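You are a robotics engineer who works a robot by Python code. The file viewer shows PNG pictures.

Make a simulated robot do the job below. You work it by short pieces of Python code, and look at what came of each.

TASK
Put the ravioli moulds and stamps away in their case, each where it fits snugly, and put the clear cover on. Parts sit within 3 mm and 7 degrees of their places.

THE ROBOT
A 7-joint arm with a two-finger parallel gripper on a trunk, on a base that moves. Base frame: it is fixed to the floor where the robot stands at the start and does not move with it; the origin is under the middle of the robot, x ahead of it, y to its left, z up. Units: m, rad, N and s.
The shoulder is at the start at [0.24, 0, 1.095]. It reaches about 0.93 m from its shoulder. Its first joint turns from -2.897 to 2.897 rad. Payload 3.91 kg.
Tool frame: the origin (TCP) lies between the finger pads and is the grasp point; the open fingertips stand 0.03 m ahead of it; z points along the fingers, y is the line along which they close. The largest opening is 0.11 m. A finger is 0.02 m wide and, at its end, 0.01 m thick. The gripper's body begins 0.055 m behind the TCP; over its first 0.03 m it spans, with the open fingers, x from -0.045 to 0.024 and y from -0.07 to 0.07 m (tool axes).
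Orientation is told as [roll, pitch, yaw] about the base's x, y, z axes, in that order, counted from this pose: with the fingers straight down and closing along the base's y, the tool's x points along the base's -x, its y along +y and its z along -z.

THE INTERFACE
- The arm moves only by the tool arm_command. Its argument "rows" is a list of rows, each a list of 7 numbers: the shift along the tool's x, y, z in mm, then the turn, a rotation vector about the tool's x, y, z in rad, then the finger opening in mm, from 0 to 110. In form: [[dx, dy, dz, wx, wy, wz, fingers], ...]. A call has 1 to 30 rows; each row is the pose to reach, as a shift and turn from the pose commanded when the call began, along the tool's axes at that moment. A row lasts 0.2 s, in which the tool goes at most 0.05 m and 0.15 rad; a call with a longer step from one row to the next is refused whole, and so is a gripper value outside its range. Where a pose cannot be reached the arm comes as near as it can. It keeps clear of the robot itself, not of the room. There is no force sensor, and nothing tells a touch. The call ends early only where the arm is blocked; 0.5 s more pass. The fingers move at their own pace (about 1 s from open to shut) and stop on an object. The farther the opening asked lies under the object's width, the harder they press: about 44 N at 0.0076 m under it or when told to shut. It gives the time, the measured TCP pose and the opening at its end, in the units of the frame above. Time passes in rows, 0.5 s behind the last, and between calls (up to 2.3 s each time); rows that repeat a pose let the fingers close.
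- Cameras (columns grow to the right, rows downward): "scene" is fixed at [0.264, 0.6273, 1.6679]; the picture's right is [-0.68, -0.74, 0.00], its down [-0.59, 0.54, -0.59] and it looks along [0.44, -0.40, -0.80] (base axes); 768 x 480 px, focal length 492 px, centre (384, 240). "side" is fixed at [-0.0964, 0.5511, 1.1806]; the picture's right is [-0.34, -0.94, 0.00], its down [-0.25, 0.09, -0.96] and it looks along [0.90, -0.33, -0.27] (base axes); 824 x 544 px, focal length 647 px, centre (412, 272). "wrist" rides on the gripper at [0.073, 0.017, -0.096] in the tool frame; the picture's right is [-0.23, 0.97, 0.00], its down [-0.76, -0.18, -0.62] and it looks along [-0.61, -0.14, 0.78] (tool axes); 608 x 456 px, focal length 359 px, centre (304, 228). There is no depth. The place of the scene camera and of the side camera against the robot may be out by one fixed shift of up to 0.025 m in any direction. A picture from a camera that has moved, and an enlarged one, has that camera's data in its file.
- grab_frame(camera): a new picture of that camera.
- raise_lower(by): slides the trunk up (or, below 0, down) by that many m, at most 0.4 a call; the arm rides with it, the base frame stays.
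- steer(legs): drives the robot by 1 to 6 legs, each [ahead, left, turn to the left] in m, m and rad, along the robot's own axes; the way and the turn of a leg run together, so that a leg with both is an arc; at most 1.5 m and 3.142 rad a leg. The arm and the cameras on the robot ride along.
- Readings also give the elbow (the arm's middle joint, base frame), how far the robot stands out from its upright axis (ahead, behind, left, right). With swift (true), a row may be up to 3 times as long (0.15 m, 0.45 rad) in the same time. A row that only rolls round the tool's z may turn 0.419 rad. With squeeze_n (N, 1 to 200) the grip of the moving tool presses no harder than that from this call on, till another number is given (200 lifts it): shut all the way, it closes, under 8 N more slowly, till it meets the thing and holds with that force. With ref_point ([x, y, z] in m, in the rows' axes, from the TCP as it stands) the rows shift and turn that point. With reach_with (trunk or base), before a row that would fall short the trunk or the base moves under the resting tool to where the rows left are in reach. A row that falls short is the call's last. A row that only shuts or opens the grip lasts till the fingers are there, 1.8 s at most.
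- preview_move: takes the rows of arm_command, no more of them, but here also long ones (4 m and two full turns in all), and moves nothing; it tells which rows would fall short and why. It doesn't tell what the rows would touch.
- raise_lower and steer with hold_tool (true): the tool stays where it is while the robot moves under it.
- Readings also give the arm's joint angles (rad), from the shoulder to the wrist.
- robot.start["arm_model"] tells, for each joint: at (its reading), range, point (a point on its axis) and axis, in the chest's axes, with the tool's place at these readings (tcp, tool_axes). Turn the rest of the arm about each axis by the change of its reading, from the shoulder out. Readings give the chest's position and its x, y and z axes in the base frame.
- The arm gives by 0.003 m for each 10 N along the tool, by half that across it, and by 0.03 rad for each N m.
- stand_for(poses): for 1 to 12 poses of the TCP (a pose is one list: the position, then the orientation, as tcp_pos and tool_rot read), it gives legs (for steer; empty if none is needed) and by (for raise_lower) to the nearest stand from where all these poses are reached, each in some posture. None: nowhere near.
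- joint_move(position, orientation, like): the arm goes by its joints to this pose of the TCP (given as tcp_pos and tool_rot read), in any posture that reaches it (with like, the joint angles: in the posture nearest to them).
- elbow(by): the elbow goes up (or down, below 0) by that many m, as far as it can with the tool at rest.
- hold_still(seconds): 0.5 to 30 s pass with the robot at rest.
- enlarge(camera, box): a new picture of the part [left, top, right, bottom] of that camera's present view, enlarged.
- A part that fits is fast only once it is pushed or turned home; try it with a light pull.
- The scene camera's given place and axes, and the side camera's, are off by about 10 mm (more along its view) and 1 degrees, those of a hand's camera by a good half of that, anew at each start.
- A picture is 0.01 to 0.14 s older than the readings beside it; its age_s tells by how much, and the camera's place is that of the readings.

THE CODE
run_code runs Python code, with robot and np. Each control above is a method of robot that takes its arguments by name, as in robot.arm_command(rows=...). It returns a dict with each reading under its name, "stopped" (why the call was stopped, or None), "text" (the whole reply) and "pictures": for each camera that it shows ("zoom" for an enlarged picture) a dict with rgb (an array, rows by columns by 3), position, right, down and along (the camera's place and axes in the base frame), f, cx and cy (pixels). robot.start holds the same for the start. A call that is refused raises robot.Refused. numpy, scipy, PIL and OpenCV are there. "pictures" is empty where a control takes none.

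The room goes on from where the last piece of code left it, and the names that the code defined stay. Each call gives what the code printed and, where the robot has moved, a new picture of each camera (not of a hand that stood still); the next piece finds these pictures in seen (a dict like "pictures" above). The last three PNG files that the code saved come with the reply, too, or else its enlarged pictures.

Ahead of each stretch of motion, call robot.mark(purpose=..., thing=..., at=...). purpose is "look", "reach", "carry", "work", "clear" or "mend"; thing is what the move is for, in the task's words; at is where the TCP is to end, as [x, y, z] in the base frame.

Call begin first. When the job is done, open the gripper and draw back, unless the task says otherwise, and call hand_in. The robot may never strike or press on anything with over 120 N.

Request:
begin()

```text
The code runs in /workdir/runs/start0.
time: 0.0
tcp_pos: [0.617, -0.1763, 1.0819]
tool_rot: [0.0, -0.001, 0.0]
gripper_width: 0.1102
joint angles: [1.497, 1.902, -1.265, 1.965, -1.145, 1.709, -2.592]
elbow: [0.299, -0.3323, 1.2195]
trunk travel left (down, up): [-0.61, 0.072]
robot x, y, heading: [-0.0002, -0.0007, 0.001]
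stands out: [0.667, 0.34, 0.34, 0.408]
chest position: [0.1406, -0.0014, 1.0943]
chest axes: [[1.0, 0.0, 0.0], [0.0, 1.0, 0.0], [0.0, 0.0, 1.0]]
at 0 s; pictures: scene, wrist, side
```

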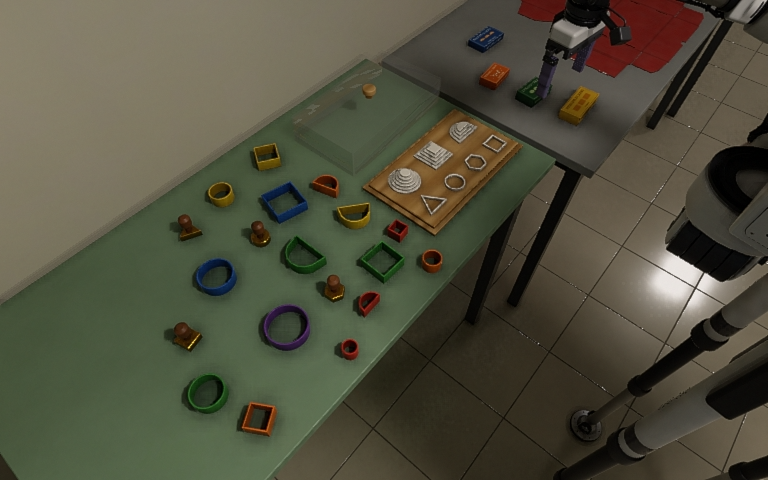

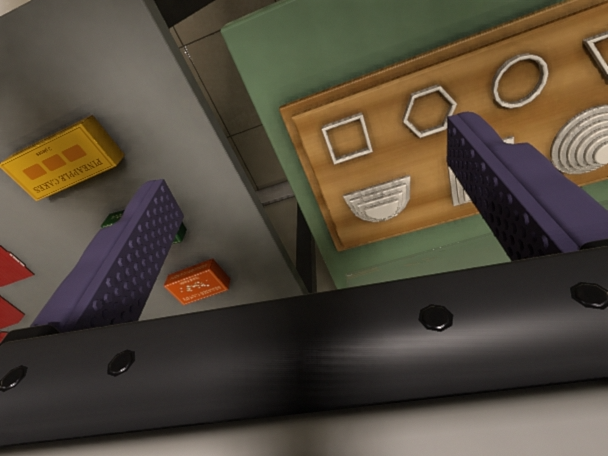

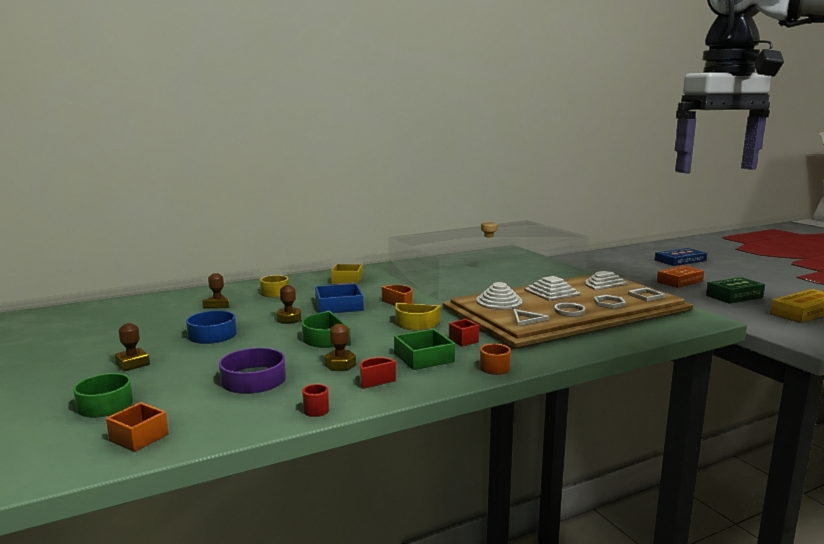

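```python
import json, pickle
from PIL import Image
print(robot.start.keys())
print(robot.start['arm_model'])
for k,v in robot.start['pictures'].items():
    print(k,{a:b for a,b in v.items() if a!='rgb'})
r=robot.enlarge(camera='scene',box=[355,100,535,240])
print(r['text'])
print({a:b for a,b in r['pictures']['zoom'].items() if a!='rgb'}, r['pictures']['zoom']['rgb'].shape)
r=robot.enlarge(camera='side',box=[430,250,710,360])
r=robot.enlarge(camera='scene',box=[270,40,460,190])
```

```text
dict_keys(['stopped', 'text', 'time', 'tcp_pos', 'tool_rot', 'gripper_width', 'joint angles', 'elbow', 'trunk travel left (down, up)', 'robot x, y, heading', 'stands out', 'chest position', 'chest axes', 'pictures', 'arm_model'])
{'at': [1.49679, 1.90241, -1.26536, 1.96454, -1.14424, 1.70885, -2.59216], 'range': [[-2.86234, 2.86234], [-1.15192, 2.16421], [-2.56563, 2.56563], [0.03491, 2.56563], [-2.86234, 2.86234], [-2.00713, 2.00713], [-3.00197, 3.00197]], 'point': [[0.1, 0.0, 0.1], [0.1, 0.0, 0.0], [0.1075, -0.1018, 0.0352], [0.1585, -0.3335, 0.1272], [0.2708, -0.3024, 0.1576], [0.4776, -0.1758, 0.1913], [0.4776, -0.1758, 0.1213]], 'axis': [[0.0, 0.0, -1.0], [-0.9973, -0.0739, 0.0], [0.0699, -0.9429, 0.3256], [-0.3229, 0.2874, 0.9017], [0.8448, 0.5171, 0.1377], [-0.5221, 0.8529, 0.0001], [0.0001, 0.0001, -1.0]], 'slides': [False, False, False, False, False, False, False], 'tcp': [0.4776, -0.1758, -0.0137], 'tool_axes': [[-1.0, 0.0001, -0.0001], [0.0001, 1.0, 0.0001], [0.0001, 0.0001, -1.0]]}
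scene {'position': array([0.264 , 0.6273, 1.6679]), 'right': array([-0.6766, -0.7363,  0.    ]), 'down': array([-0.5925,  0.5444, -0.5938]), 'along': array([ 0.4372, -0.4018, -0.8046]), 'f': 492.2, 'cx': 384.0, 'cy': 240.0, 'age_s': 0.097}
wrist {'position': array([ 0.5457, -0.158 ,  1.1776]), 'right': array([ 2.270e-01,  9.739e-01, -6.000e-04]), 'down': array([ 0.7608, -0.1769,  0.6244]), 'along': array([ 0.608 , -0.1421, -0.781 ]), 'f': 358.9, 'cx': 304.0, 'cy': 228.0, 'age_s': 0.033}
side {'position': array([-0.0964,  0.5511,  1.1806]), 'right': array([-0.3428, -0.9394,  0.    ]), 'down': array([-0.2529,  0.0923, -0.9631]), 'along': array([ 0.9047, -0.3302, -0.2692]), 'f': 647.0, 'cx': 412.0, 'cy': 272.0, 'age_s': 0.101}
3.43 times; it has an f, cx and cy of its own
{'position': array([0.264 , 0.6273, 1.6679]), 'right': array([-0.6766, -0.7363,  0.    ]), 'down': array([-0.5925,  0.5444, -0.5938]), 'along': array([ 0.4372, -0.4018, -0.8046]), 'f': 1687.4, 'cx': 174.9, 'cy': 480.0, 'age_s': 0.097} (480, 768, 3)
at 0 s; pictures: 002_zoom.png, 003_zoom.png, 004_zoom.png
```

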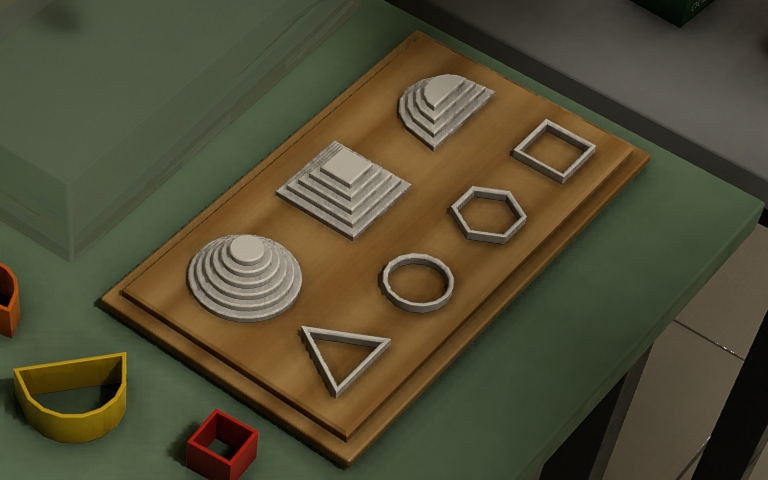

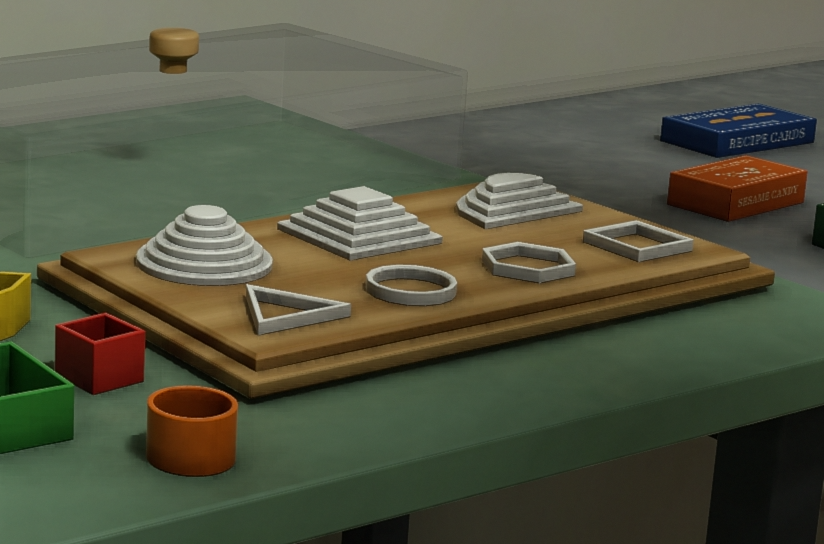

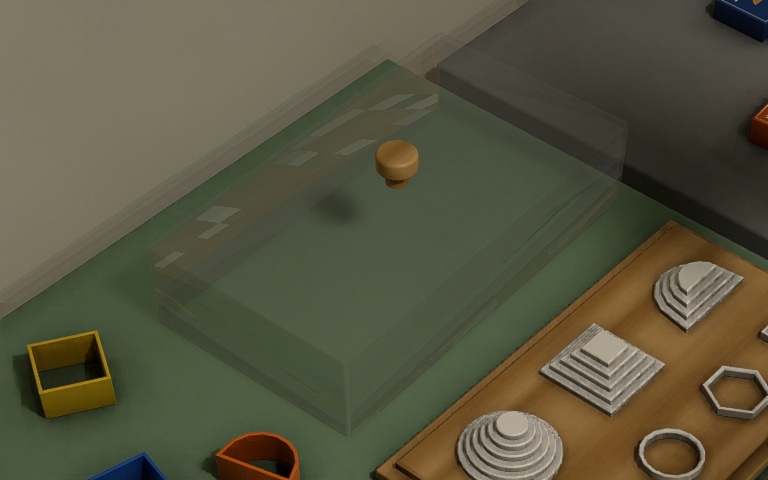

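```python
Z={}
def zoom(cam,box,name=None):
    r=robot.enlarge(camera=cam,box=box)
    p=r['pictures']['zoom']
    if name: Z[name]=p
    return p
zoom('scene',[375,135,470,200],'s_h1')
zoom('side',[465,265,600,320],'d_h1')
zoom('side',[560,255,680,325],'d_h2')
```

```text
at 0 s; pictures: 005_zoom.png, 006_zoom.png, 007_zoom.png
```

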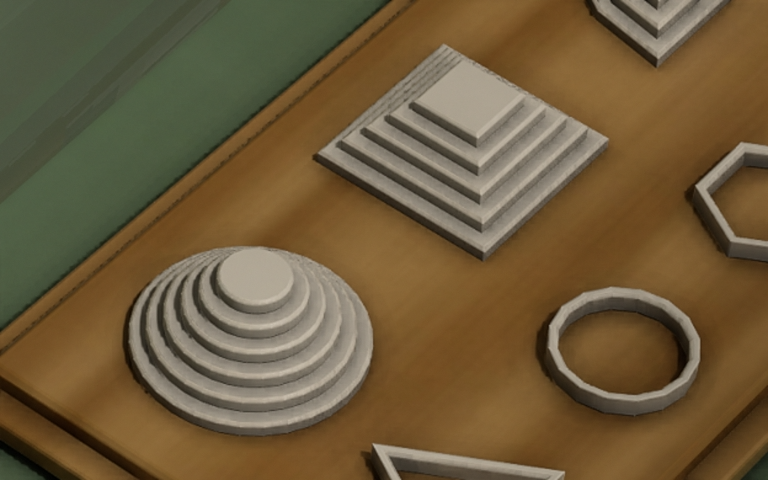

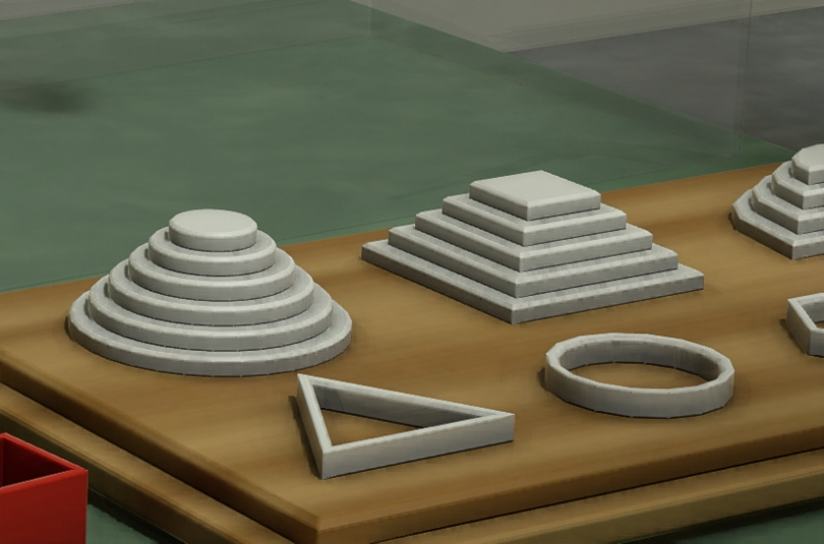

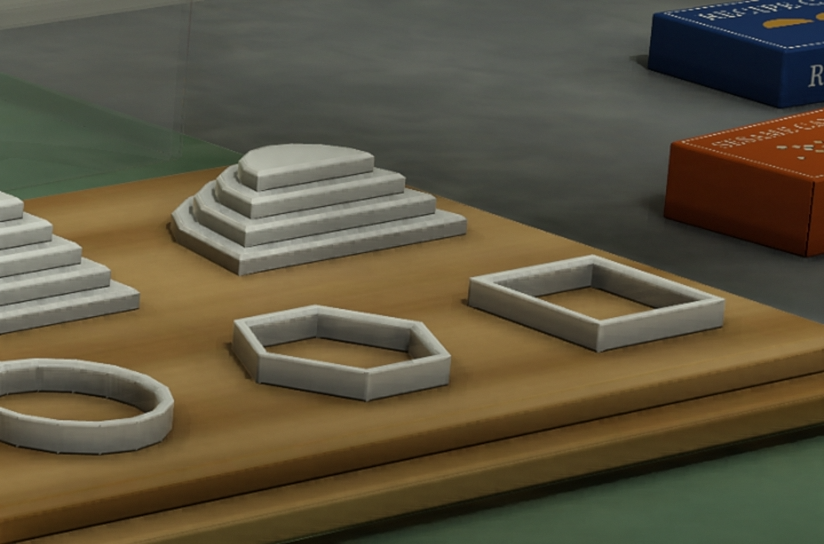

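```python
zoom('scene',[165,135,385,265],'s_p1')
zoom('scene',[270,200,460,330],'s_p2')
zoom('scene',[150,250,390,445],'s_p3')
```

```text
at 0 s; pictures: 008_zoom.png, 009_zoom.png, 010_zoom.png
```

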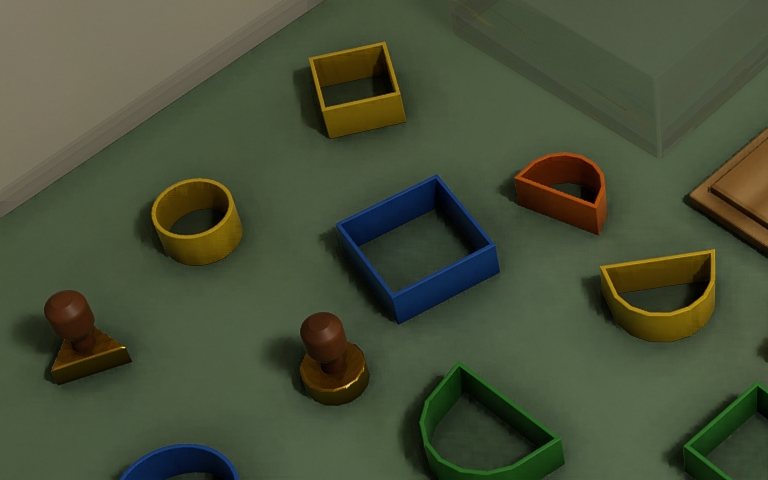

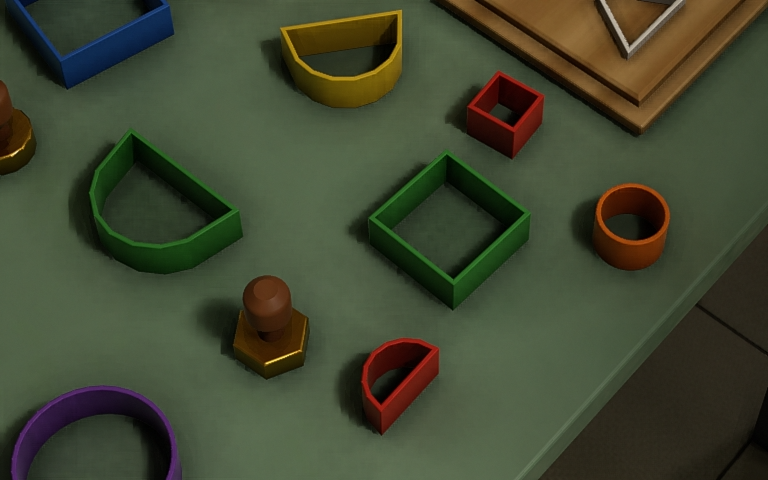

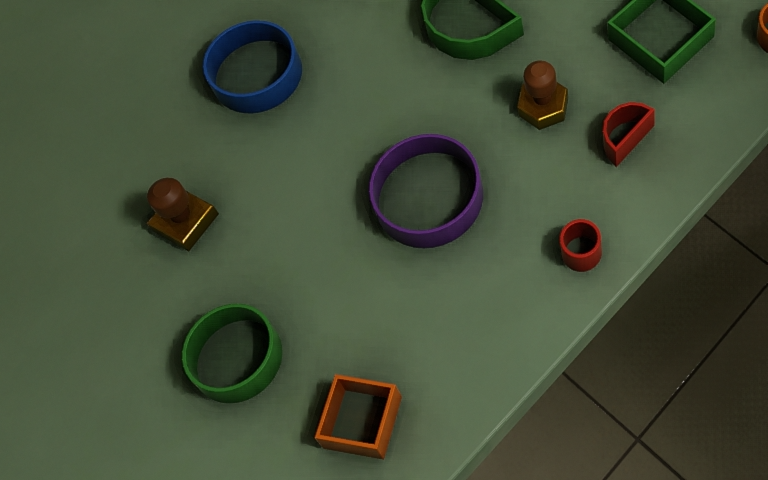

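```python
zoom('side',[60,300,300,460],'d_p1')
zoom('side',[180,255,400,390],'d_p2')
zoom('side',[290,275,530,425],'d_p3')
```

```text
at 0 s; pictures: 011_zoom.png, 012_zoom.png, 013_zoom.png
```

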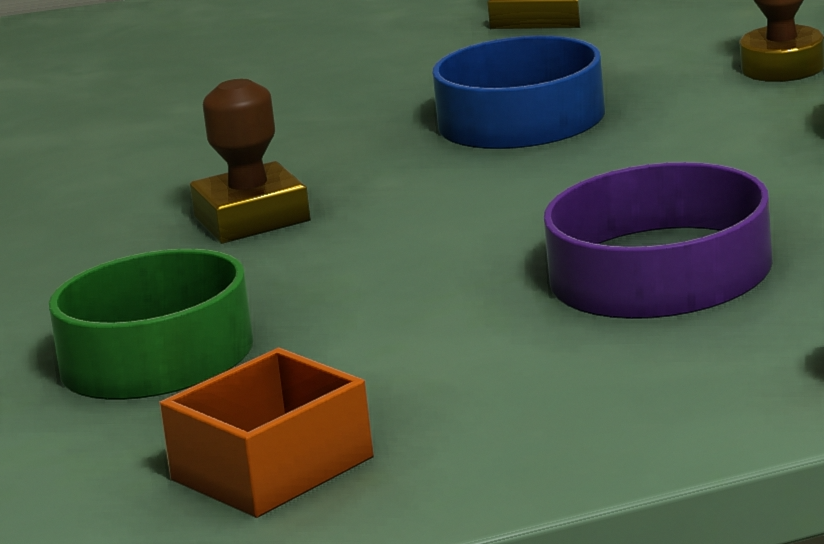

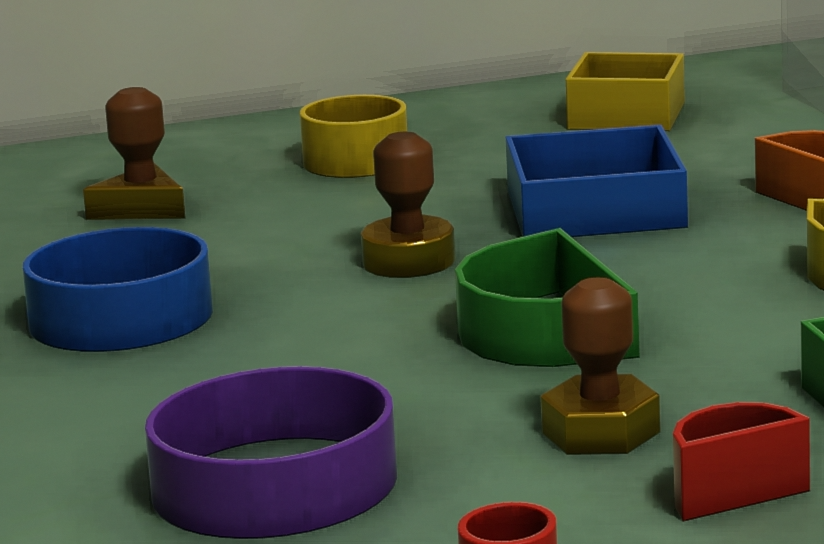

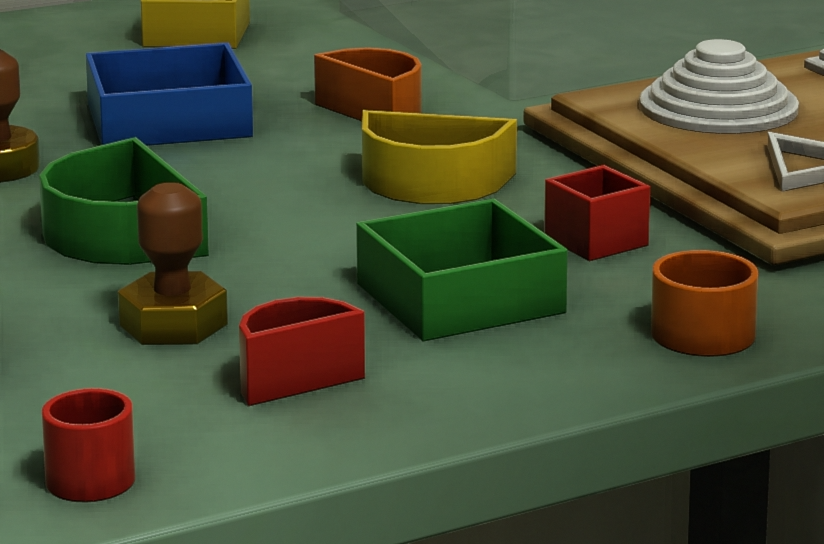

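```python
import cv2, scipy
from scipy.optimize import least_squares
from scipy.spatial.transform import Rotation as Rot
np.set_printoptions(precision=4,suppress=True,linewidth=160)
def camR(p):
    R=np.array([p['right'],p['down'],p['along']],float).T
    u,s,vt=np.linalg.svd(R); return u@vt
def ray(p,uv):
    d=camR(p)@np.array([(uv[0]-p['cx'])/p['f'],(uv[1]-p['cy'])/p['f'],1.0]); return np.array(p['position'],float),d/np.linalg.norm(d)
def proj(p,X):
    X=np.atleast_2d(X); c=(X-np.array(p['position']))@camR(p)
    return np.c_[p['f']*c[:,0]/c[:,2]+p['cx'],p['f']*c[:,1]/c[:,2]+p['cy']]
def onz(p,uv,z):
    o,d=ray(p,uv); return o+d*(z-o[2])/d[2]
def tri(obs):
    A=np.zeros((3,3));b=np.zeros(3)
    for p,uv in obs:
        o,d=ray(p,uv);M=np.eye(3)-np.outer(d,d);A+=M;b+=M@o
    X=np.linalg.solve(A,b)
    return X,[np.round(proj(p,X)[0]-uv,1) for p,uv in obs]
P0=robot.start['pictures']
print('sq base front corner',tri([(Z['s_h1'],(484,261)),(Z['d_h1'],(514,324))]))
print('red sq bottom',tri([(Z['s_p2'],(512,158)),(Z['d_p3'],(590,259))]))
print('green sq bottom',tri([(Z['s_p2'],(454,309)),(Z['d_p3'],(423,340))]))
print('green sq top',tri([(Z['s_p2'],(454,282)),(Z['d_p3'],(423,275))]))
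print('orange sq bottom',tri([(Z['s_p3'],(384,459)),(Z['d_p1'],(258,516))]))
print('yellow sq bottom',tri([(Z['s_p1'],(330,138)),(Z['d_p2'],(567,129))]))
print('board corner',tri([(P0['scene'],(521,146)),(P0['side'],(692,305)),(P0['wrist'],(279,107))]))
print('sq frame',tri([(P0['scene'],(508,143.5)),(P0['side'],(664.5,292.5)),(P0['wrist'],(321,127))]))
print('knob',tri([(P0['scene'],(369.5,88)),(P0['side'],(489,224))]))
for k in Z: print(k,Z[k]['f'],Z[k]['cx'],Z[k]['cy'])
a=zoom('wrist',[270,20,608,270],'w0')
b=zoom('side',[660,30,810,190],'d_g0')
c=zoom('scene',[510,0,660,110],'s_g0')
```

```text
sq base front corner (array([ 0.7749, -0.0061,  0.8488]), [array([ 1.4, -0.8]), array([-1.7,  0.7])])
red sq bottom (array([0.6927, 0.1876, 0.8277]), [array([ 1. , -0.6]), array([-1.5,  0.5])])
green sq bottom (array([0.6412, 0.2805, 0.8272]), [array([ 0.4, -0.3]), array([-0.6,  0.2])])
green sq top (array([0.6415, 0.2803, 0.8539]), [array([ 0.3, -0.2]), array([-0.4,  0.2])])
orange sq bottom (array([0.5531, 0.616 , 0.8253]), [array([ 0., -0.]), array([-0.,  0.])])
yellow sq bottom (array([1.073 , 0.2873, 0.8243]), [array([-2. ,  1.4]), array([ 3.1, -1. ])])
board corner (array([ 0.6722, -0.2058,  0.8531]), [array([5. , 4.9]), array([ 0.2, -0.9]), array([ 6.2, 16.8])])
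sq frame (array([ 0.692 , -0.1704,  0.8707]), [array([3.5, 4.6]), array([ 2.2, -0.2]), array([ 6.2, 16.1])])
knob (array([ 1.0238, -0.0208,  0.9304]), [array([-0.8,  0.5]), array([ 1.1, -0.4])])
s_h1 3634.4 99.7 775.4
d_h1 3948.9 -323.5 146.9
d_h2 4442.5 -1016.3 148.4
s_p1 1718.1 764.5 379.6
s_p2 1817.2 454.2 147.7
s_p3 1211.5 664.6 -24.6
d_p1 2199.7 1200.8 -95.2
d_p2 2423.2 868.9 82.9
d_p3 2221.3 418.9 4.2
at 0 s; pictures: 014_zoom.png, 015_zoom.png, 016_zoom.png
```

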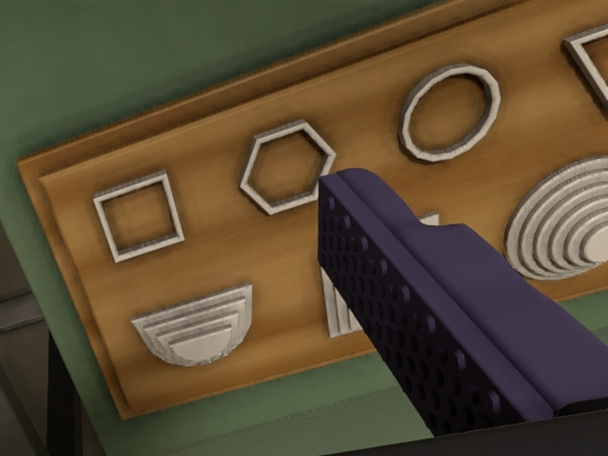

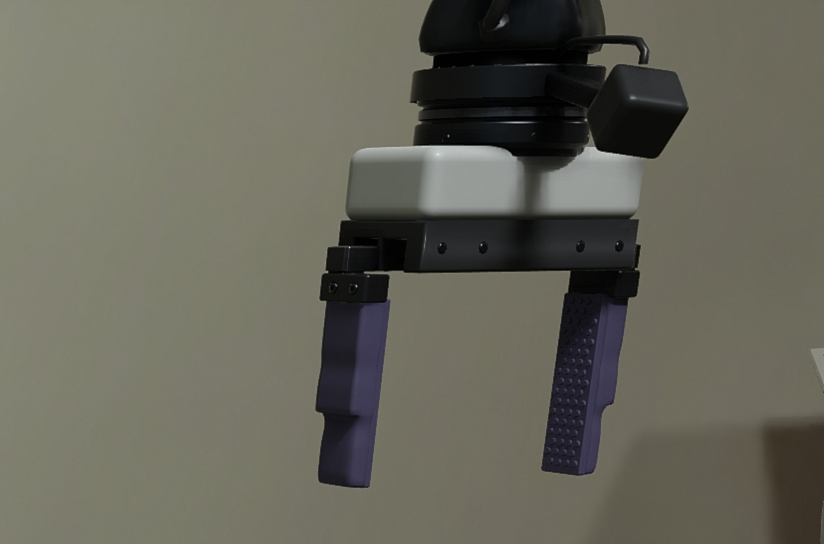

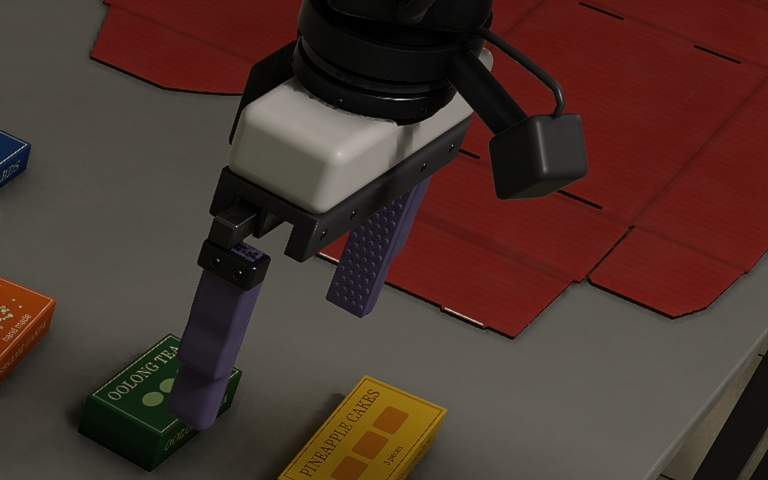

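```python
items_px={ # scene pixel of the rim centre
'Rp':(287,325),'Rb':(216,274),'Rg':(207,392),'Ry':(220,191),'Ro':(432,258),'Rr':(350,346),
'Sb':(284,199),'Sg':(382,258),'Sy':(266,153),'So':(258,418),'Sr':(398,227),
'Hg':(305,252),'Hy':(354,212),'Ho':(326,182),'Hr':(369,300),
'Tt':(189,234),'Tc':(260,239),'Th':(335,292),'Ts':(188,337)}
pos0={k:onz(P0['scene'],v,0.852 if k[0]!='T' else 0.838) for k,v in items_px.items()}
for k,v in pos0.items(): print(k,v)
def zoom_at(cam,X,base=None,scale=6):
    p=base or P0[cam]
    h,w=p['rgb'].shape[:2]
    u,v=proj(p,X)[0]
    hw,hh=w/scale/2,h/scale/2
    u=min(max(u,hw),w-hw);v=min(max(v,hh),h-hh)
    return robot.enlarge(camera=cam,box=[int(round(u-hw)),int(round(v-hh)),int(round(u+hw)),int(round(v+hh))])['pictures']['zoom']
ZI={}
for k,v in pos0.items():
    for cam in ('scene','side'):
        ZI[k,cam]=zoom_at(cam,v+np.array([0,0,-0.01 if k[0]!='T' else 0.01]))
for k,v in {'B1':(0.79,0.11,0.86),'B2':(0.79,-0.04,0.86),'B3':(0.79,-0.16,0.86),'B4':(0.69,0.09,0.85),'B5':(0.68,-0.04,0.85),'B6':(0.68,-0.17,0.85)}.items():
    for cam in ('scene','side'):
        ZI[k,cam]=zoom_at(cam,np.array(v))
def rectify(p,c,z,half=0.05,res=0.0002):
    n=int(2*half/res)
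    g=(np.arange(n)+0.5)*res-half
    X=np.stack([c[0]-g[:,None]+0*g[None,:],c[1]-g[None,:]+0*g[:,None],np.full((n,n),z)],-1).reshape(-1,3)
    uv=proj(p,X).astype(np.float32)-0.5
    return cv2.remap(p['rgb'],uv[:,0].reshape(n,n),uv[:,1].reshape(n,n),cv2.INTER_CUBIC)
def save(im,name): Image.fromarray(np.ascontiguousarray(im)).save(name)
def gam(im,g=0.65): return (255*(im/255.)**g).astype(np.uint8)
ims=[rectify(ZI[k,'scene'],pos0[k],0.853) for k in ['Hg','Hy','Ho','Hr']]
save(gam(np.vstack([np.hstack(ims[:2]),np.hstack(ims[2:])])),'a.png')
ims=[rectify(ZI[k,'scene'],pos0[k],0.853) for k in ['Rp','Rr','Sb','Sr']]
save(gam(np.vstack([np.hstack(ims[:2]),np.hstack(ims[2:])])),'b.png')
save(gam(rectify(zoom('scene',[355,100,535,240]),(0.76,-0.04),0.853,half=0.2,res=0.0004)),'c.png')
```

```text
Rp [0.6851 0.481  0.852 ]
Rb [0.8692 0.5184 0.852 ]
Rg [0.6749 0.653  0.852 ]
Ry [1.0538 0.3968 0.852 ]
Ro [0.6092 0.1793 0.852 ]
Rr [0.5758 0.4228 0.852 ]
Sb [0.9382 0.3058 0.852 ]
Sg [0.677  0.2532 0.852 ]
Sy [1.0851 0.2524 0.852 ]
So [0.5811 0.6142 0.852 ]
Sr [0.7124 0.1752 0.852 ]
Hg [0.7933 0.358  0.852 ]
Hy [0.8061 0.2167 0.852 ]
Ho [0.9157 0.2062 0.852 ]
Hr [0.6227 0.3361 0.852 ]
Tt [1.0056 0.5058 0.838 ]
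Tc [0.893  0.4027 0.838 ]
Th [0.6869 0.368  0.838 ]
Ts [0.7952 0.6261 0.838 ]
at 0 s; pictures: a.png, b.png, c.png
```

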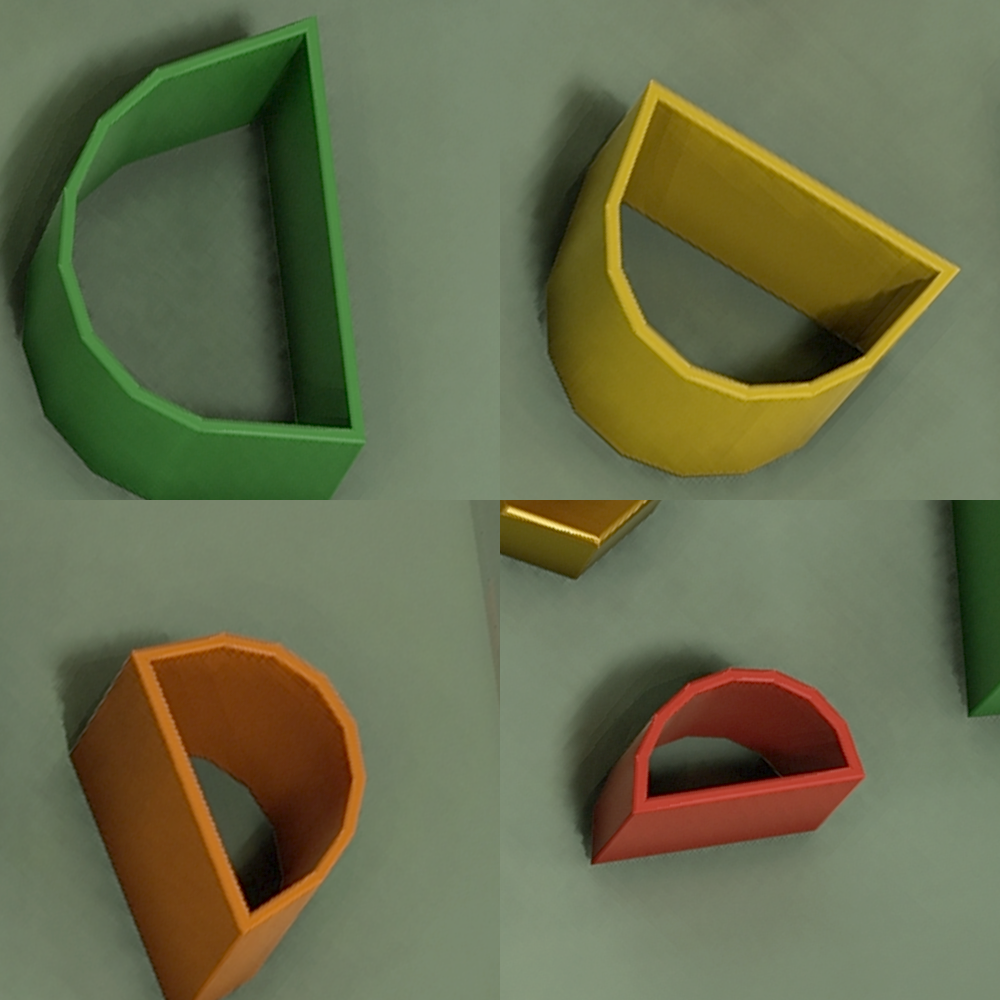

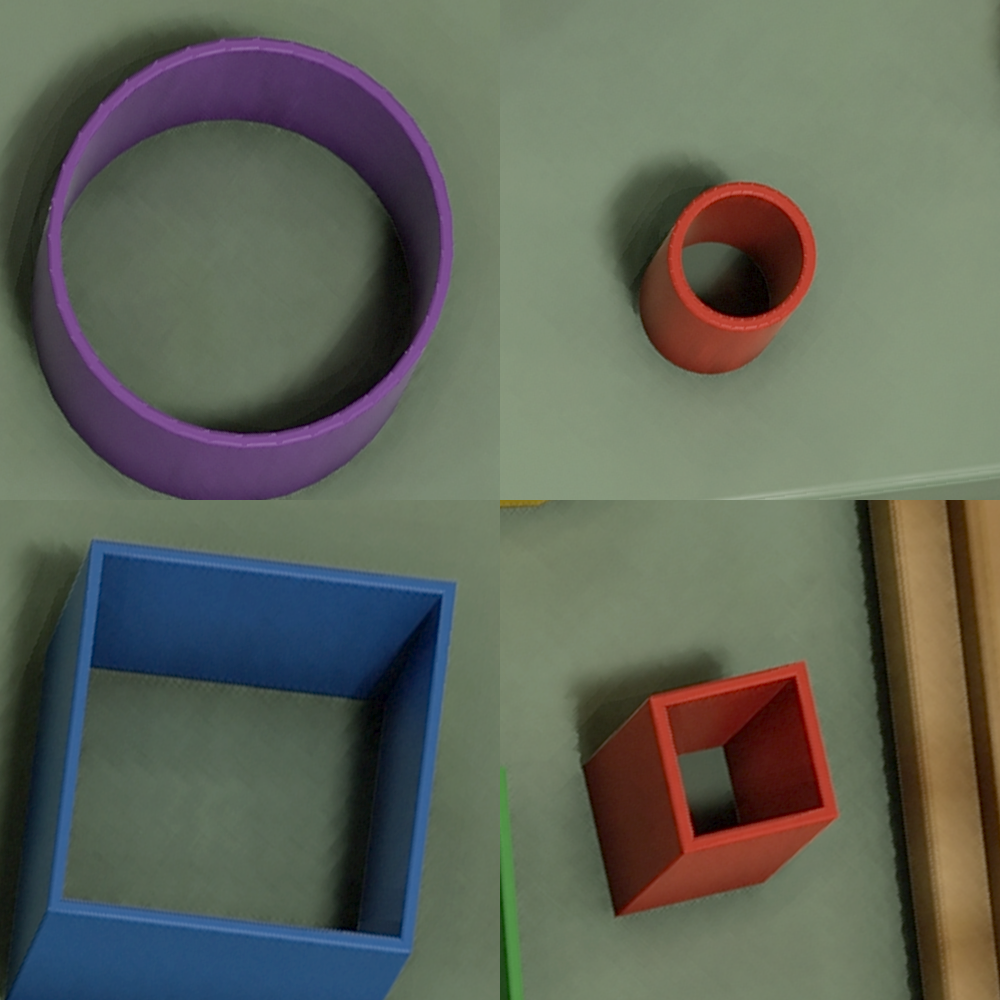

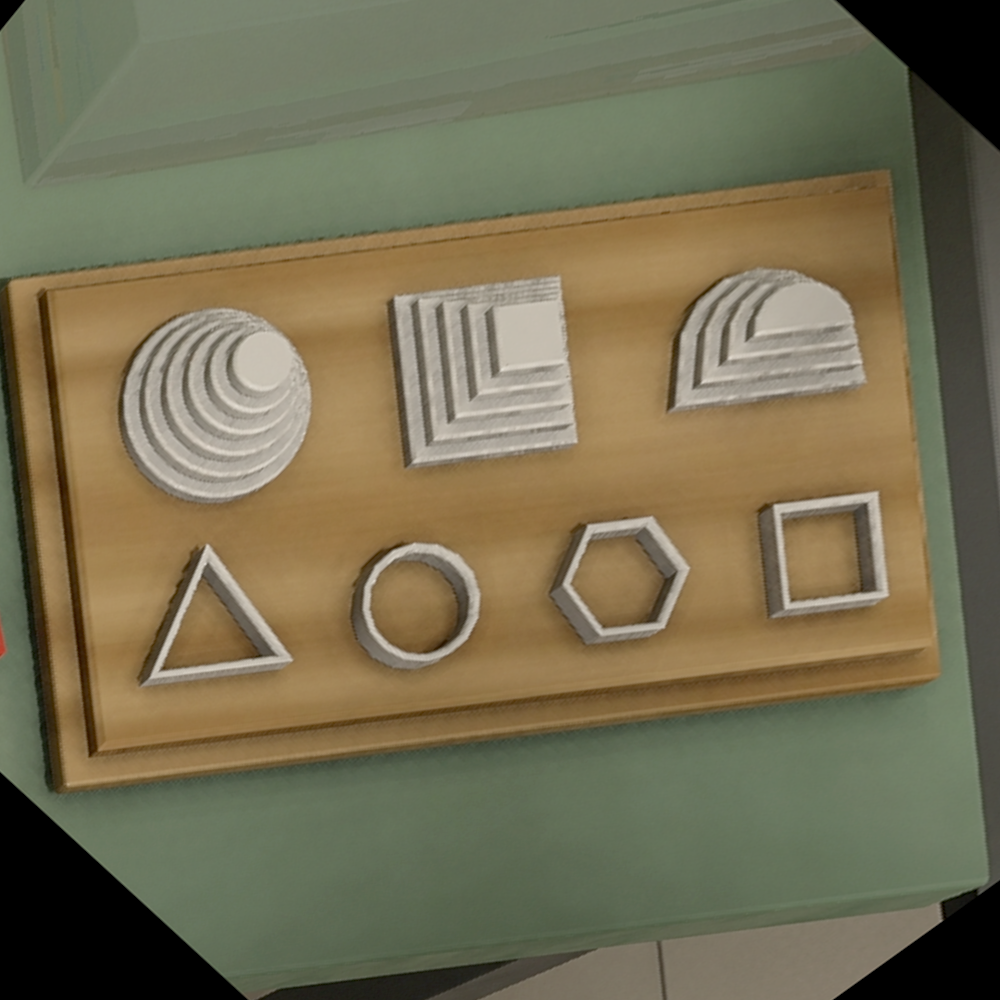

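```python
import time, os
print(os.cpu_count())
lib=r'''
import numpy as np, cv2
from scipy.spatial.transform import Rotation as Rot
from scipy.ndimage import gaussian_filter1d
def rv(v): return Rot.from_rotvec(v).as_matrix()
def Rz(a):
    c,s=np.cos(a),np.sin(a); return np.array([[c,-s,0],[s,c,0],[0,0,1.]])
def ngon(n,apo,a0=0.):
    a=a0+2*np.pi*(np.arange(n)+0.5)/n; r=apo/np.cos(np.pi/n)
    return np.c_[r*np.cos(a),r*np.sin(a)]
def circ(r,n=32):
    a=2*np.pi*np.arange(n)/n; return np.c_[r*np.cos(a),r*np.sin(a)]
def rect(a,b): return np.array([[a,b],[-a,b],[-a,-b],[a,-b]],float)
def offset(P,d):
    e=np.roll(P,-1,0)-P; e/=np.linalg.norm(e,axis=1)[:,None]
    n=np.c_[e[:,1],-e[:,0]]; m=np.roll(n,1,0)
    return P+d*(n+m)/(1+(n*m).sum(1))[:,None]
def half(r,d):
    a=np.linspace(-np.pi/2,np.pi/2,9); P=np.c_[r*np.cos(a)-r/2,r*np.sin(a)]
    return offset(P,d)
def lift(P,z): return np.c_[P,np.full(len(P),z)]
class Mesh:
    # parts: list of (loops, closed); loops go bottom-outer -> top-outer -> (top-inner -> bottom-inner)
    def __init__(s,parts):
        F=[];o=0;s.pid=[]
        for pi,(loops,closed) in enumerate(parts):
            n=len(loops[0]);L=len(loops)
            for l in range(L if closed else L-1):
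                l2=(l+1)%L
                for i in range(n):
                    j=(i+1)%n
                    F.append([o+l*n+i,o+l*n+j,o+l2*n+j,o+l2*n+i])
            if not closed:
                F.append([o+i for i in range(n)][::-1]);F.append([o+(L-1)*n+i for i in range(n)])
            o+=n*L; s.pid+=[pi]*(n*L)
        s.F=F; s.pid=np.array(s.pid)
        s.T=np.array([[f[0],f[i],f[i+1]] for f in F for i in range(1,len(f)-1)])
        E={}
        for fi,f in enumerate(F):
            for i in range(len(f)):
                a,b=f[i],f[(i+1)%len(f)]; E.setdefault((min(a,b),max(a,b)),[]).append(fi)
        s.E=np.array(list(E.keys())); s.EF=np.array(list(E.values()))
        s.F3=np.array([[f[0],f[len(f)//3 if len(f)>4 else 1],f[2*len(f)//3 if len(f)>4 else 2]] for f in F])
def verts(parts): return np.vstack([l for loops,c in parts for l in loops])
def solid(P,z0,z1): return ([lift(P,z0),lift(P,z1)],False)
def tube(Po,Pi,z0,z1): return ([lift(Po,z0),lift(Po,z1),lift(Pi,z1),lift(Pi,z0)],True)
def occluded(C,X,tris,eps=0.0007):
    if len(X)==0 or len(tris)==0: return np.zeros(len(X),bool)
    a=tris[:,0];e1=tris[:,1]-a;e2=tris[:,2]-a
    N=np.cross(e1,e2); k=((C-a)*N).sum(1)>0
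    a,e1,e2,N=a[k],e1[k],e2[k],N[k]
    s=C-a; q=np.cross(s,e1); w=np.cross(e2,s); tn=(s*N).sum(1)
    D=X-C; L=np.linalg.norm(D,axis=1); D=D/L[:,None]
    out=np.zeros(len(X),bool)
    for i in range(0,len(X),500):
        d=D[i:i+500]; det=-(d@N.T); det[np.abs(det)<1e-16]=1e-16
        u=(d@w.T)/det; v=(d@q.T)/det; t=tn[None]/det
        out[i:i+500]=((u>=0)&(v>=0)&(u+v<=1)&(t>0)&(t<L[i:i+500,None]-eps)).any(1)
    return out
def pj(cam,X):
    C,R,f,cx,cy=cam; c=(X-C)@R
    return np.c_[f*c[:,0]/c[:,2]+cx,f*c[:,1]/c[:,2]+cy]
def samples(mesh,V,cam,shape,step=6,occ=None,margin=0.):
    C=cam[0]
    a=V[mesh.F3[:,0]];N=np.cross(V[mesh.F3[:,1]]-a,V[mesh.F3[:,2]]-a);N/=np.linalg.norm(N,axis=1)[:,None]+1e-18
    fr=((C-a)*N).sum(1)>0
    f0,f1=fr[mesh.EF[:,0]],fr[mesh.EF[:,1]]
    cr=(N[mesh.EF[:,0]]*N[mesh.EF[:,1]]).sum(1)<0.65
    sil=f0^f1; ok=sil|(f0&f1&cr)
    ok&=(((V-C)@cam[1][:,2])[mesh.E]>0.02).all(1)
    uv=pj(cam,V); E=mesh.E[ok]; sl=sil[ok]
    L=np.linalg.norm(uv[E[:,0]]-uv[E[:,1]],axis=1)
    n=np.clip(np.round(L/step),1,300).astype(int); n[L<1.5]=0
    idx=np.repeat(np.arange(len(E)),n)
    if len(idx)==0: return None
    t=np.concatenate([(np.arange(k)+0.5)/k for k in n if k>0])
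    I,J,S=E[idx,0],E[idx,1],sl[idx]
    X=V[I]*(1-t[:,None])+V[J]*t[:,None]; p=pj(cam,X)
    k=(p[:,0]>6)&(p[:,1]>6)&(p[:,0]<shape[1]-6)&(p[:,1]<shape[0]-6)
    I,J,S,t,X,p=I[k],J[k],S[k],t[k],X[k],p[k]
    k=~occluded(C,X,V[mesh.T])
    I,J,S,t,X,p=I[k],J[k],S[k],t[k],X[k],p[k]
    d=uv[J]-uv[I]; d/=np.linalg.norm(d,axis=1)[:,None]; nn=np.c_[-d[:,1],d[:,0]]
    if occ is not None and len(occ) and len(X):
        k=~occluded(C,X,occ)
        if margin>0:
            n3=nn@cam[1][:,:2].T
            for sg in (-1,1): k&=~occluded(C,X+sg*margin*n3,occ,eps=0.003)
        I,J,S,t,X,p,nn=I[k],J[k],S[k],t[k],X[k],p[k],nn[k]
    if len(I)==0: return None
    return dict(I=I,J=J,S=S,t=t,p=p,n=nn)
def feat(p):
    if 'feat' not in p:
        im=cv2.GaussianBlur(p['rgb'].astype(np.float32),(0,0),0.8)
        im=np.sqrt(im+4)
        m=im.mean(2,keepdims=True)
        p['feat']=(m+2.0*(im-m)).astype(np.float32)
    return p['feat']
def profile(pic,p,n,w,ds=0.5):
    s=np.arange(-w-1,w+1.01,ds); tt=np.c_[n[:,1],-n[:,0]]
    acc=0
    for o in (-2,-1,0,1,2):
        q=(p+o*tt)[:,None,:]+s[None,:,None]*n[:,None,:]-0.5
        q=q.astype(np.float32)
        acc=acc+cv2.remap(feat(pic),q[...,0],q[...,1],cv2.INTER_LINEAR,borderMode=cv2.BORDER_REPLICATE)
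    acc=acc/5
    g=np.linalg.norm(acc[:,4:]-acc[:,:-4],axis=2)/(4*ds)
    return s[2:-2],g
def search(pic,p,n,w):
    s,g=profile(pic,p,n,w)
    pk=np.zeros_like(g,bool); pk[:,1:-1]=(g[:,1:-1]>=g[:,:-2])&(g[:,1:-1]>g[:,2:])
    sc=np.where(pk,g*np.exp(-0.5*(s/(0.7*w))**2),0)
    i=sc.argmax(1); r=np.arange(len(p)); good=sc[r,i]>0; i=np.clip(i,1,len(s)-2)
    a,b,c=g[r,i-1],g[r,i],g[r,i+1]
    off=s[i]+0.5*np.clip(0.5*(a-c)/(a-2*b+c-1e-9),-1,1)
    return off,np.where(good,b,0)
'''
open('lib1.py','w').write(lib); exec(lib)
lib2=r'''
# ---------- parametric world ----------
PR={}   # name -> value
SG={}   # name -> (mean, sigma) prior
MOULD={'R':['Rr','Ro','Ry','Rg','Rb','Rp'],'S':['Sr','So','Sy','Sg','Sb'],'H':['Hr','Ho','Hy','Hg']}
def outline(fam,size,P):
    if fam=='R': return circ(size)
    if fam=='S': return rect(size,size)
    if fam=='H': return half(P['H.r'],size)
def stamp_outline(k,a):
    return {'t':lambda:ngon(3,a,np.pi),'c':lambda:circ(a,16),'h':lambda:ngon(6,a),'s':lambda:rect(a,a)}[k]()
def local_parts(name,P):
    if name[0] in 'RSH':
        s=P[name+'.s']; return [tube(outline(name[0],s,P),outline(name[0],s-P['wall'],P),0,P['mh'])]
    if name[0]=='T':
        prof=[(P['k.r0'],P['th']),(P['k.r0'],P['k.z0']),(P['k.r1'],P['k.z1']),(P['k.r1'],P['k.z2']),(P['k.r3'],P['k.z3'])]
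        return [solid(stamp_outline(name[1],P[name+'.s']),0,P['th']),([lift(circ(r,20),z) for r,z in prof],False)]
    if name=='board':
        return [solid(rect(P['b.a0'],P['b.b0']),0,P['b.z0']),solid(rect(P['b.a1'],P['b.b1']),P['b.z0'],P['b.z1'])]
    if name[0]=='P':
        fam=name[1]; n=len(MOULD[fam]); c=np.array([P[name+'.x'],P[name+'.y']])
        return [solid(outline(fam,P[name+'.s']+i*P[name+'.d'],P)+c,P['b.z1']+(n-1-i)*P['sh'],P['b.z1']+(n-i)*P['sh']) for i in range(n)]
    if name[0]=='F':
        c=np.array([P[name+'.x'],P[name+'.y']]); o=stamp_outline(name[1],P[name+'.s'])
        return [tube(offset(o,P['fw'])+c,o+c,P['b.z1'],P['b.z1']+P['fh'])]
    return EXTRA[name](P)
EXTRA={}
MESH={}
def mesh_of(name,P):
    if name not in MESH: MESH[name]=Mesh(local_parts(name,P))
    return MESH[name]
def get3(P,k,suf=('x','y','z')): return np.array([P[k+'.'+s] for s in suf])
RV=('rx','ry','rz')
TOOL={}  # stamp -> (pos,R) reading
def toolpose(t,P):
    p,R=TOOL[t]; return p+get3(P,t),rv(get3(P,t,RV))@R
def pose(inst,P):
    # inst: (name, where) where: 'table' | ('board',key) | ('tool',t,key) | ('free',key)
    name,wh=inst
    if name=='board' or name[0] in 'PF':
        k='board' if wh=='table' else wh
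        return np.array([P[k+'.x'],P[k+'.y'],P['tz']]),Rz(P[k+'.a'])
    if wh=='table': return np.array([P[name+'.x'],P[name+'.y'],P['tz']]),Rz(P[name+'.a'])
    if wh[0]=='free':
        k=wh[1]; return get3(P,k),rv([P[k+'.rx'],P[k+'.ry'],0])@Rz(P[k+'.a'])
    if wh[0]=='board':
        k=wh[1]; p,R=pose(('board','table'),P); return p+R@get3(P,k),R@rv([P[k+'.rx'],P[k+'.ry'],0])@Rz(P[k+'.a'])
    if wh[0]=='tool':
        p,R=toolpose(wh[1],P); k=wh[2]
        if k is None: return p,R
        return p+R@get3(P,k),R@DOWN@rv([P[k+'.rx'],P[k+'.ry'],0])@Rz(P[k+'.a'])
DOWN=np.diag([-1.,1,-1])
def wverts(inst,P):
    p,R=pose(inst,P); return verts(local_parts(inst[0],P))@R.T+p
def camof(pic,P):
    c=pic['cam']
    if c=='wrist':
        p,R=toolpose(pic['t'],P)
        C=p+R@(MOUNT[0]+get3(P,'wrist')); Rc=R@rv(get3(P,'wrist',RV))@MOUNT[1]
    else:
        C=FIX[c][0]+get3(P,c); Rc=rv(get3(P,c,RV))@FIX[c][1]
    return (C,Rc,pic['f']*(1+P[c+'.f']),pic['cx'],pic['cy'])
class Track(dict):
    def __init__(s,d): s.d=d; s.used=set()
    def __getitem__(s,k): s.used.add(k); return s.d[k]
def tris_of(insts,P):
    L=[wverts(i,P)[mesh_of(i[0],P).T] for i in insts]
    return np.vstack(L) if L else np.zeros((0,3,3))
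def near_occ(pic,inst,others,P,cam):
    uv=pj(cam,wverts(inst,P)); lo,hi=uv.min(0)-10,uv.max(0)+10; out=[]
    for o in others:
        if o==inst: continue
        V=wverts(o,P)
        if (((V-cam[0])@cam[1][:,2])<0.005).any(): out.append(o); continue
        q=pj(cam,V)
        if (q.max(0)>lo).all() and (q.min(0)<hi).all(): out.append(o)
    return tris_of(out,P)
def measure(pic,inst,others,P,w=4,step=6,gmin=0.12,filt=None,margin=0.0008,wt=1.):
    cam=camof(pic,P); V=wverts(inst,P); m=mesh_of(inst[0],P)
    s=samples(m,V,cam,pic['rgb'].shape,step,near_occ(pic,inst,others,P,cam),margin)
    if s is None: return None
    off,g=search(pic,s['p'],s['n'],w)
    k=g>gmin
    if filt is not None: k&=filt(s,m,V)
    if k.sum()<4: return None
    o={a:b[k] for a,b in s.items()}
    o['q']=o['p']+off[k,None]*o['n']; o['g']=g[k]; o['cam']={a:pic[a] for a in ('cam','f','cx','cy','t') if a in pic}; o['inst']=inst
    dist=np.linalg.norm(V.mean(0)-cam[0]); sig=np.hypot(0.7,0.00015*cam[2]/dist)
    o['w']=wt*np.clip(o['g']/0.5,0.3,1)*np.where(o['S'],1,0.6)/sig/np.sqrt(max(1,k.sum()/60))
    o['sig']=sig; o['mm']=dist/cam[2]*1000
    return o
def resid(o,P):
    if 'fun' in o: return o['fun'](P)
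    V=wverts(o['inst'],P); X=V[o['I']]*(1-o['t'][:,None])+V[o['J']]*o['t'][:,None]
    return ((pj(camof(o['cam'],P),X)-o['q'])*o['n']).sum(1)
def solve(obs,free,P,iters=3,cov=False):
    free=list(free); ix={k:i for i,k in enumerate(free)}; n=len(free)
    for it in range(iters):
        H=np.zeros((n,n)); b=np.zeros(n)
        for o in obs:
            T=Track(P); r=resid(o,T); ks=[k for k in T.used if k in ix]
            if not ks: continue
            J=np.zeros((len(r),len(ks)))
            for j,k in enumerate(ks):
                v=P[k]; P[k]=v+1e-6; J[:,j]=(resid(o,P)-r)/1e-6; P[k]=v
            w=o['w']**2/(1+(r/(o['sig']*1.5))**2)
            ii=[ix[k] for k in ks]
            H[np.ix_(ii,ii)]+=J.T@(J*w[:,None]); b[ii]+=J.T@(w*r)
        for k,i in ix.items():
            m,s=SG.get(k,(P[k],0.05)); H[i,i]+=1/s**2; b[i]+=(P[k]-m)/s**2
        d=np.linalg.solve(H,-b)
        for k,i in ix.items(): P[k]+=d[i]
    if cov: return dict(zip(free,np.sqrt(np.diag(np.linalg.inv(H)))))
def overlay(pic,insts,P,others=None,scale=1,col=(0,255,255)):
    im=cv2.resize(gam(pic['rgb']),None,fx=scale,fy=scale,interpolation=cv2.INTER_CUBIC); cam=camof(pic,P)
    for inst in insts:
        s=samples(mesh_of(inst[0],P),wverts(inst,P),cam,pic['rgb'].shape,5/scale,near_occ(pic,inst,others or insts,P,cam))
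        if s is None: continue
        for q in s['p']*scale:
            im[int(q[1]),int(q[0])]=col
    return im
def score(pics,inst,P,blur=1.0):
    tot=0;cnt=0
    for pic in pics:
        cam=camof(pic,P); s=samples(mesh_of(inst[0],P),wverts(inst,P),cam,pic['rgb'].shape,7)
        if s is None: continue
        ss,g=profile(pic,s['p'],s['n'],2); tot+=np.minimum(g.max(1),1).mean();cnt+=1
    return tot/max(cnt,1)
def best_shift(pic,insts,P,rng=20,others=(),step=7):
    cam=camof(pic,P); ps=[];ns=[]
    for inst in insts:
        s=samples(mesh_of(inst[0],P),wverts(inst,P),cam,pic['rgb'].shape,step,near_occ(pic,inst,list(others)+list(insts),P,cam))
        if s is not None: ps.append(s['p']);ns.append(s['n'])
    if not ps: return np.zeros(2),0
    p=np.vstack(ps);n=np.vstack(ns)
    if 'grad' not in pic:
        f=cv2.GaussianBlur(feat(pic),(0,0),0.8); gx=cv2.Sobel(f,cv2.CV_32F,1,0)/8; gy=cv2.Sobel(f,cv2.CV_32F,0,1)/8
        pic['grad']=np.stack([(gx*gx).sum(2),(gx*gy).sum(2),(gy*gy).sum(2)],-1)
    G=np.pad(pic['grad'],((rng,rng),(rng,rng),(0,0))); acc=np.zeros((2*rng+1,2*rng+1))
    for (u,v),(a,b) in zip(p.astype(int),n):
        acc+=np.minimum(np.sqrt(np.abs(G[v:v+2*rng+1,u:u+2*rng+1]@np.array([a*a,2*a*b,b*b],np.float32))),0.7)
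    j,i=np.unravel_index(acc.argmax(),acc.shape)
    return np.array([i-rng,j-rng],float),acc.max()/len(p)
'''
open('lib2.py','w').write(lib2); exec(lib2)
FIX={c:(np.array(P0[c]['position']),camR(P0[c])) for c in ('scene','side')}
def rpy2R(r): return Rot.from_euler('xyz',r).as_matrix()@DOWN
Rt=rpy2R(robot.start['tool_rot']); print(robot.start['tool_rot'],robot.start['tcp_pos'])
MOUNT=(np.array([0.073,0.017,-0.096]),Rt.T@camR(P0['wrist'])); print(MOUNT)
def setp(k,v,s=None):
    PR[k]=float(v)
    if s: SG[k]=(float(v),s)
for c in ('scene','side','wrist'):
    for a in 'xyz': setp(c+'.'+a,0,0.018 if c!='wrist' else 0.005)
    for a in RV: setp(c+'.'+a,0,0.015 if c!='wrist' else 0.008)
    setp(c+'.f',0,0.002)
for (k,c),p in ZI.items(): p['cam']=c
setp('tz',0.826);setp('wall',0.0025);setp('mh',0.026);setp('H.r',0.018)
for i,k in enumerate(MOULD['R']): setp(k+'.s',0.0148+0.0051*i)
for i,k in enumerate(MOULD['S']): setp(k+'.s',0.0155+0.0052*i)
for i,k in enumerate(MOULD['H']): setp(k+'.s',0.004+0.0052*i)
for k,v in zip(['Tt','Tc','Th','Ts'],[0.0125,0.0195,0.018,0.017]): setp(k+'.s',v)
for k,v in {'th':0.012,'k.r0':0.0065,'k.z0':0.021,'k.r1':0.012,'k.z1':0.031,'k.z2':0.046,'k.r3':0.006,'k.z3':0.053}.items(): setp(k,v)
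t0=time.time()
for k,v in pos0.items():
    setp(k+'.x',v[0]);setp(k+'.y',v[1]);setp(k+'.a',0)
    per={'R':0,'S':90,'H':360,'Tt':120,'Tc':0,'Th':60,'Ts':90}[k if k[0]=='T' else k[0]]
    best=(-1,)
    for a in np.arange(0,max(per,1),4.):
        PR[k+'.a']=np.radians(a); sh,sc=best_shift(ZI[k,'scene'],[(k,'table')],PR,rng=30)
        if sc>best[0]: best=(sc,a,sh)
    PR[k+'.a']=np.radians(best[1]); pic=ZI[k,'scene']
    X=onz(pic,proj(pic,np.array([v[0],v[1],0.84]))[0]+best[2],0.84); PR[k+'.x'],PR[k+'.y']=X[:2]
    print(k,best,X)
print(time.time()-t0)
```

```text
2
[0.0, -0.001, 0.0] [0.617, -0.1763, 1.0819]
(array([ 0.073,  0.017, -0.096]), array([[-0.227 , -0.7614, -0.6072],
       [ 0.9739, -0.1769, -0.1422],
       [ 0.0008, -0.6237,  0.7817]]))
Rp (np.float64(0.5922671602016724), np.float64(0.0), array([-4., -5.])) [0.6873 0.4809 0.84  ]
Rb (np.float64(0.5939386068607), np.float64(0.0), array([-6., -3.])) [0.8715 0.5193 0.84  ]
Rg (np.float64(0.5986930477961846), np.float64(0.0), array([-4., -7.])) [0.6774 0.6528 0.84  ]
Ry (np.float64(0.6858637743855115), np.float64(0.0), array([-1., -1.])) [1.0545 0.3968 0.84  ]
Ro (np.float64(0.6870854134245437), np.float64(0.0), array([2., 0.])) [0.6087 0.1788 0.84  ]
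Rr (np.float64(0.6857390099880742), np.float64(0.0), array([-2.,  5.])) [0.575  0.4243 0.84  ]
Sb (np.float64(0.5985131112060377), np.float64(84.0), array([-1., -4.])) [0.9401 0.305  0.84  ]
Sg (np.float64(0.5887555249414201), np.float64(4.0), array([4., 2.])) [0.6755 0.2527 0.84  ]
Sy (np.float64(0.6373989265887257), np.float64(64.0), array([1., 0.])) [1.0849 0.2521 0.84  ]
So (np.float64(0.602059840670719), np.float64(36.0), array([ 2., -6.])) [0.5821 0.6128 0.84  ]
Sr (np.float64(0.6610953809427363), np.float64(12.0), array([-1.,  1.])) [0.7124 0.1758 0.84  ]
Hg (np.float64(0.5583851434263017), np.float64(96.0), array([-23.,  15.])) [0.7936 0.3675 0.84  ]
Hy (np.float64(0.6674278185448863), np.float64(148.0), array([6., 9.])) [0.8014 0.2179 0.84  ]
Ho (np.float64(0.681105344506081), np.float64(292.0), array([11., -6.])) [0.9152 0.2012 0.84  ]
Hr (np.float64(0.6837917981194515), np.float64(8.0), array([-13.,  -5.])) [0.6269 0.338  0.84  ]
Tt (np.float64(0.49731425156876924), np.float64(100.0), array([  0., -29.])) [1.0171 0.4993 0.84  ]
Tc (np.float64(0.5068627019844404), np.float64(0.0), array([  3., -18.])) [0.8988 0.3975 0.84  ]
Th (np.float64(0.5454817158799317), np.float64(40.0), array([ -3., -13.])) [0.6913 0.3657 0.84  ]
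Ts (np.float64(0.5113205226069247), np.float64(20.0), array([-4.,  3.])) [0.7951 0.6275 0.84  ]
14.467965602874756
at 0 s; pictures: none, as the robot has not moved
```

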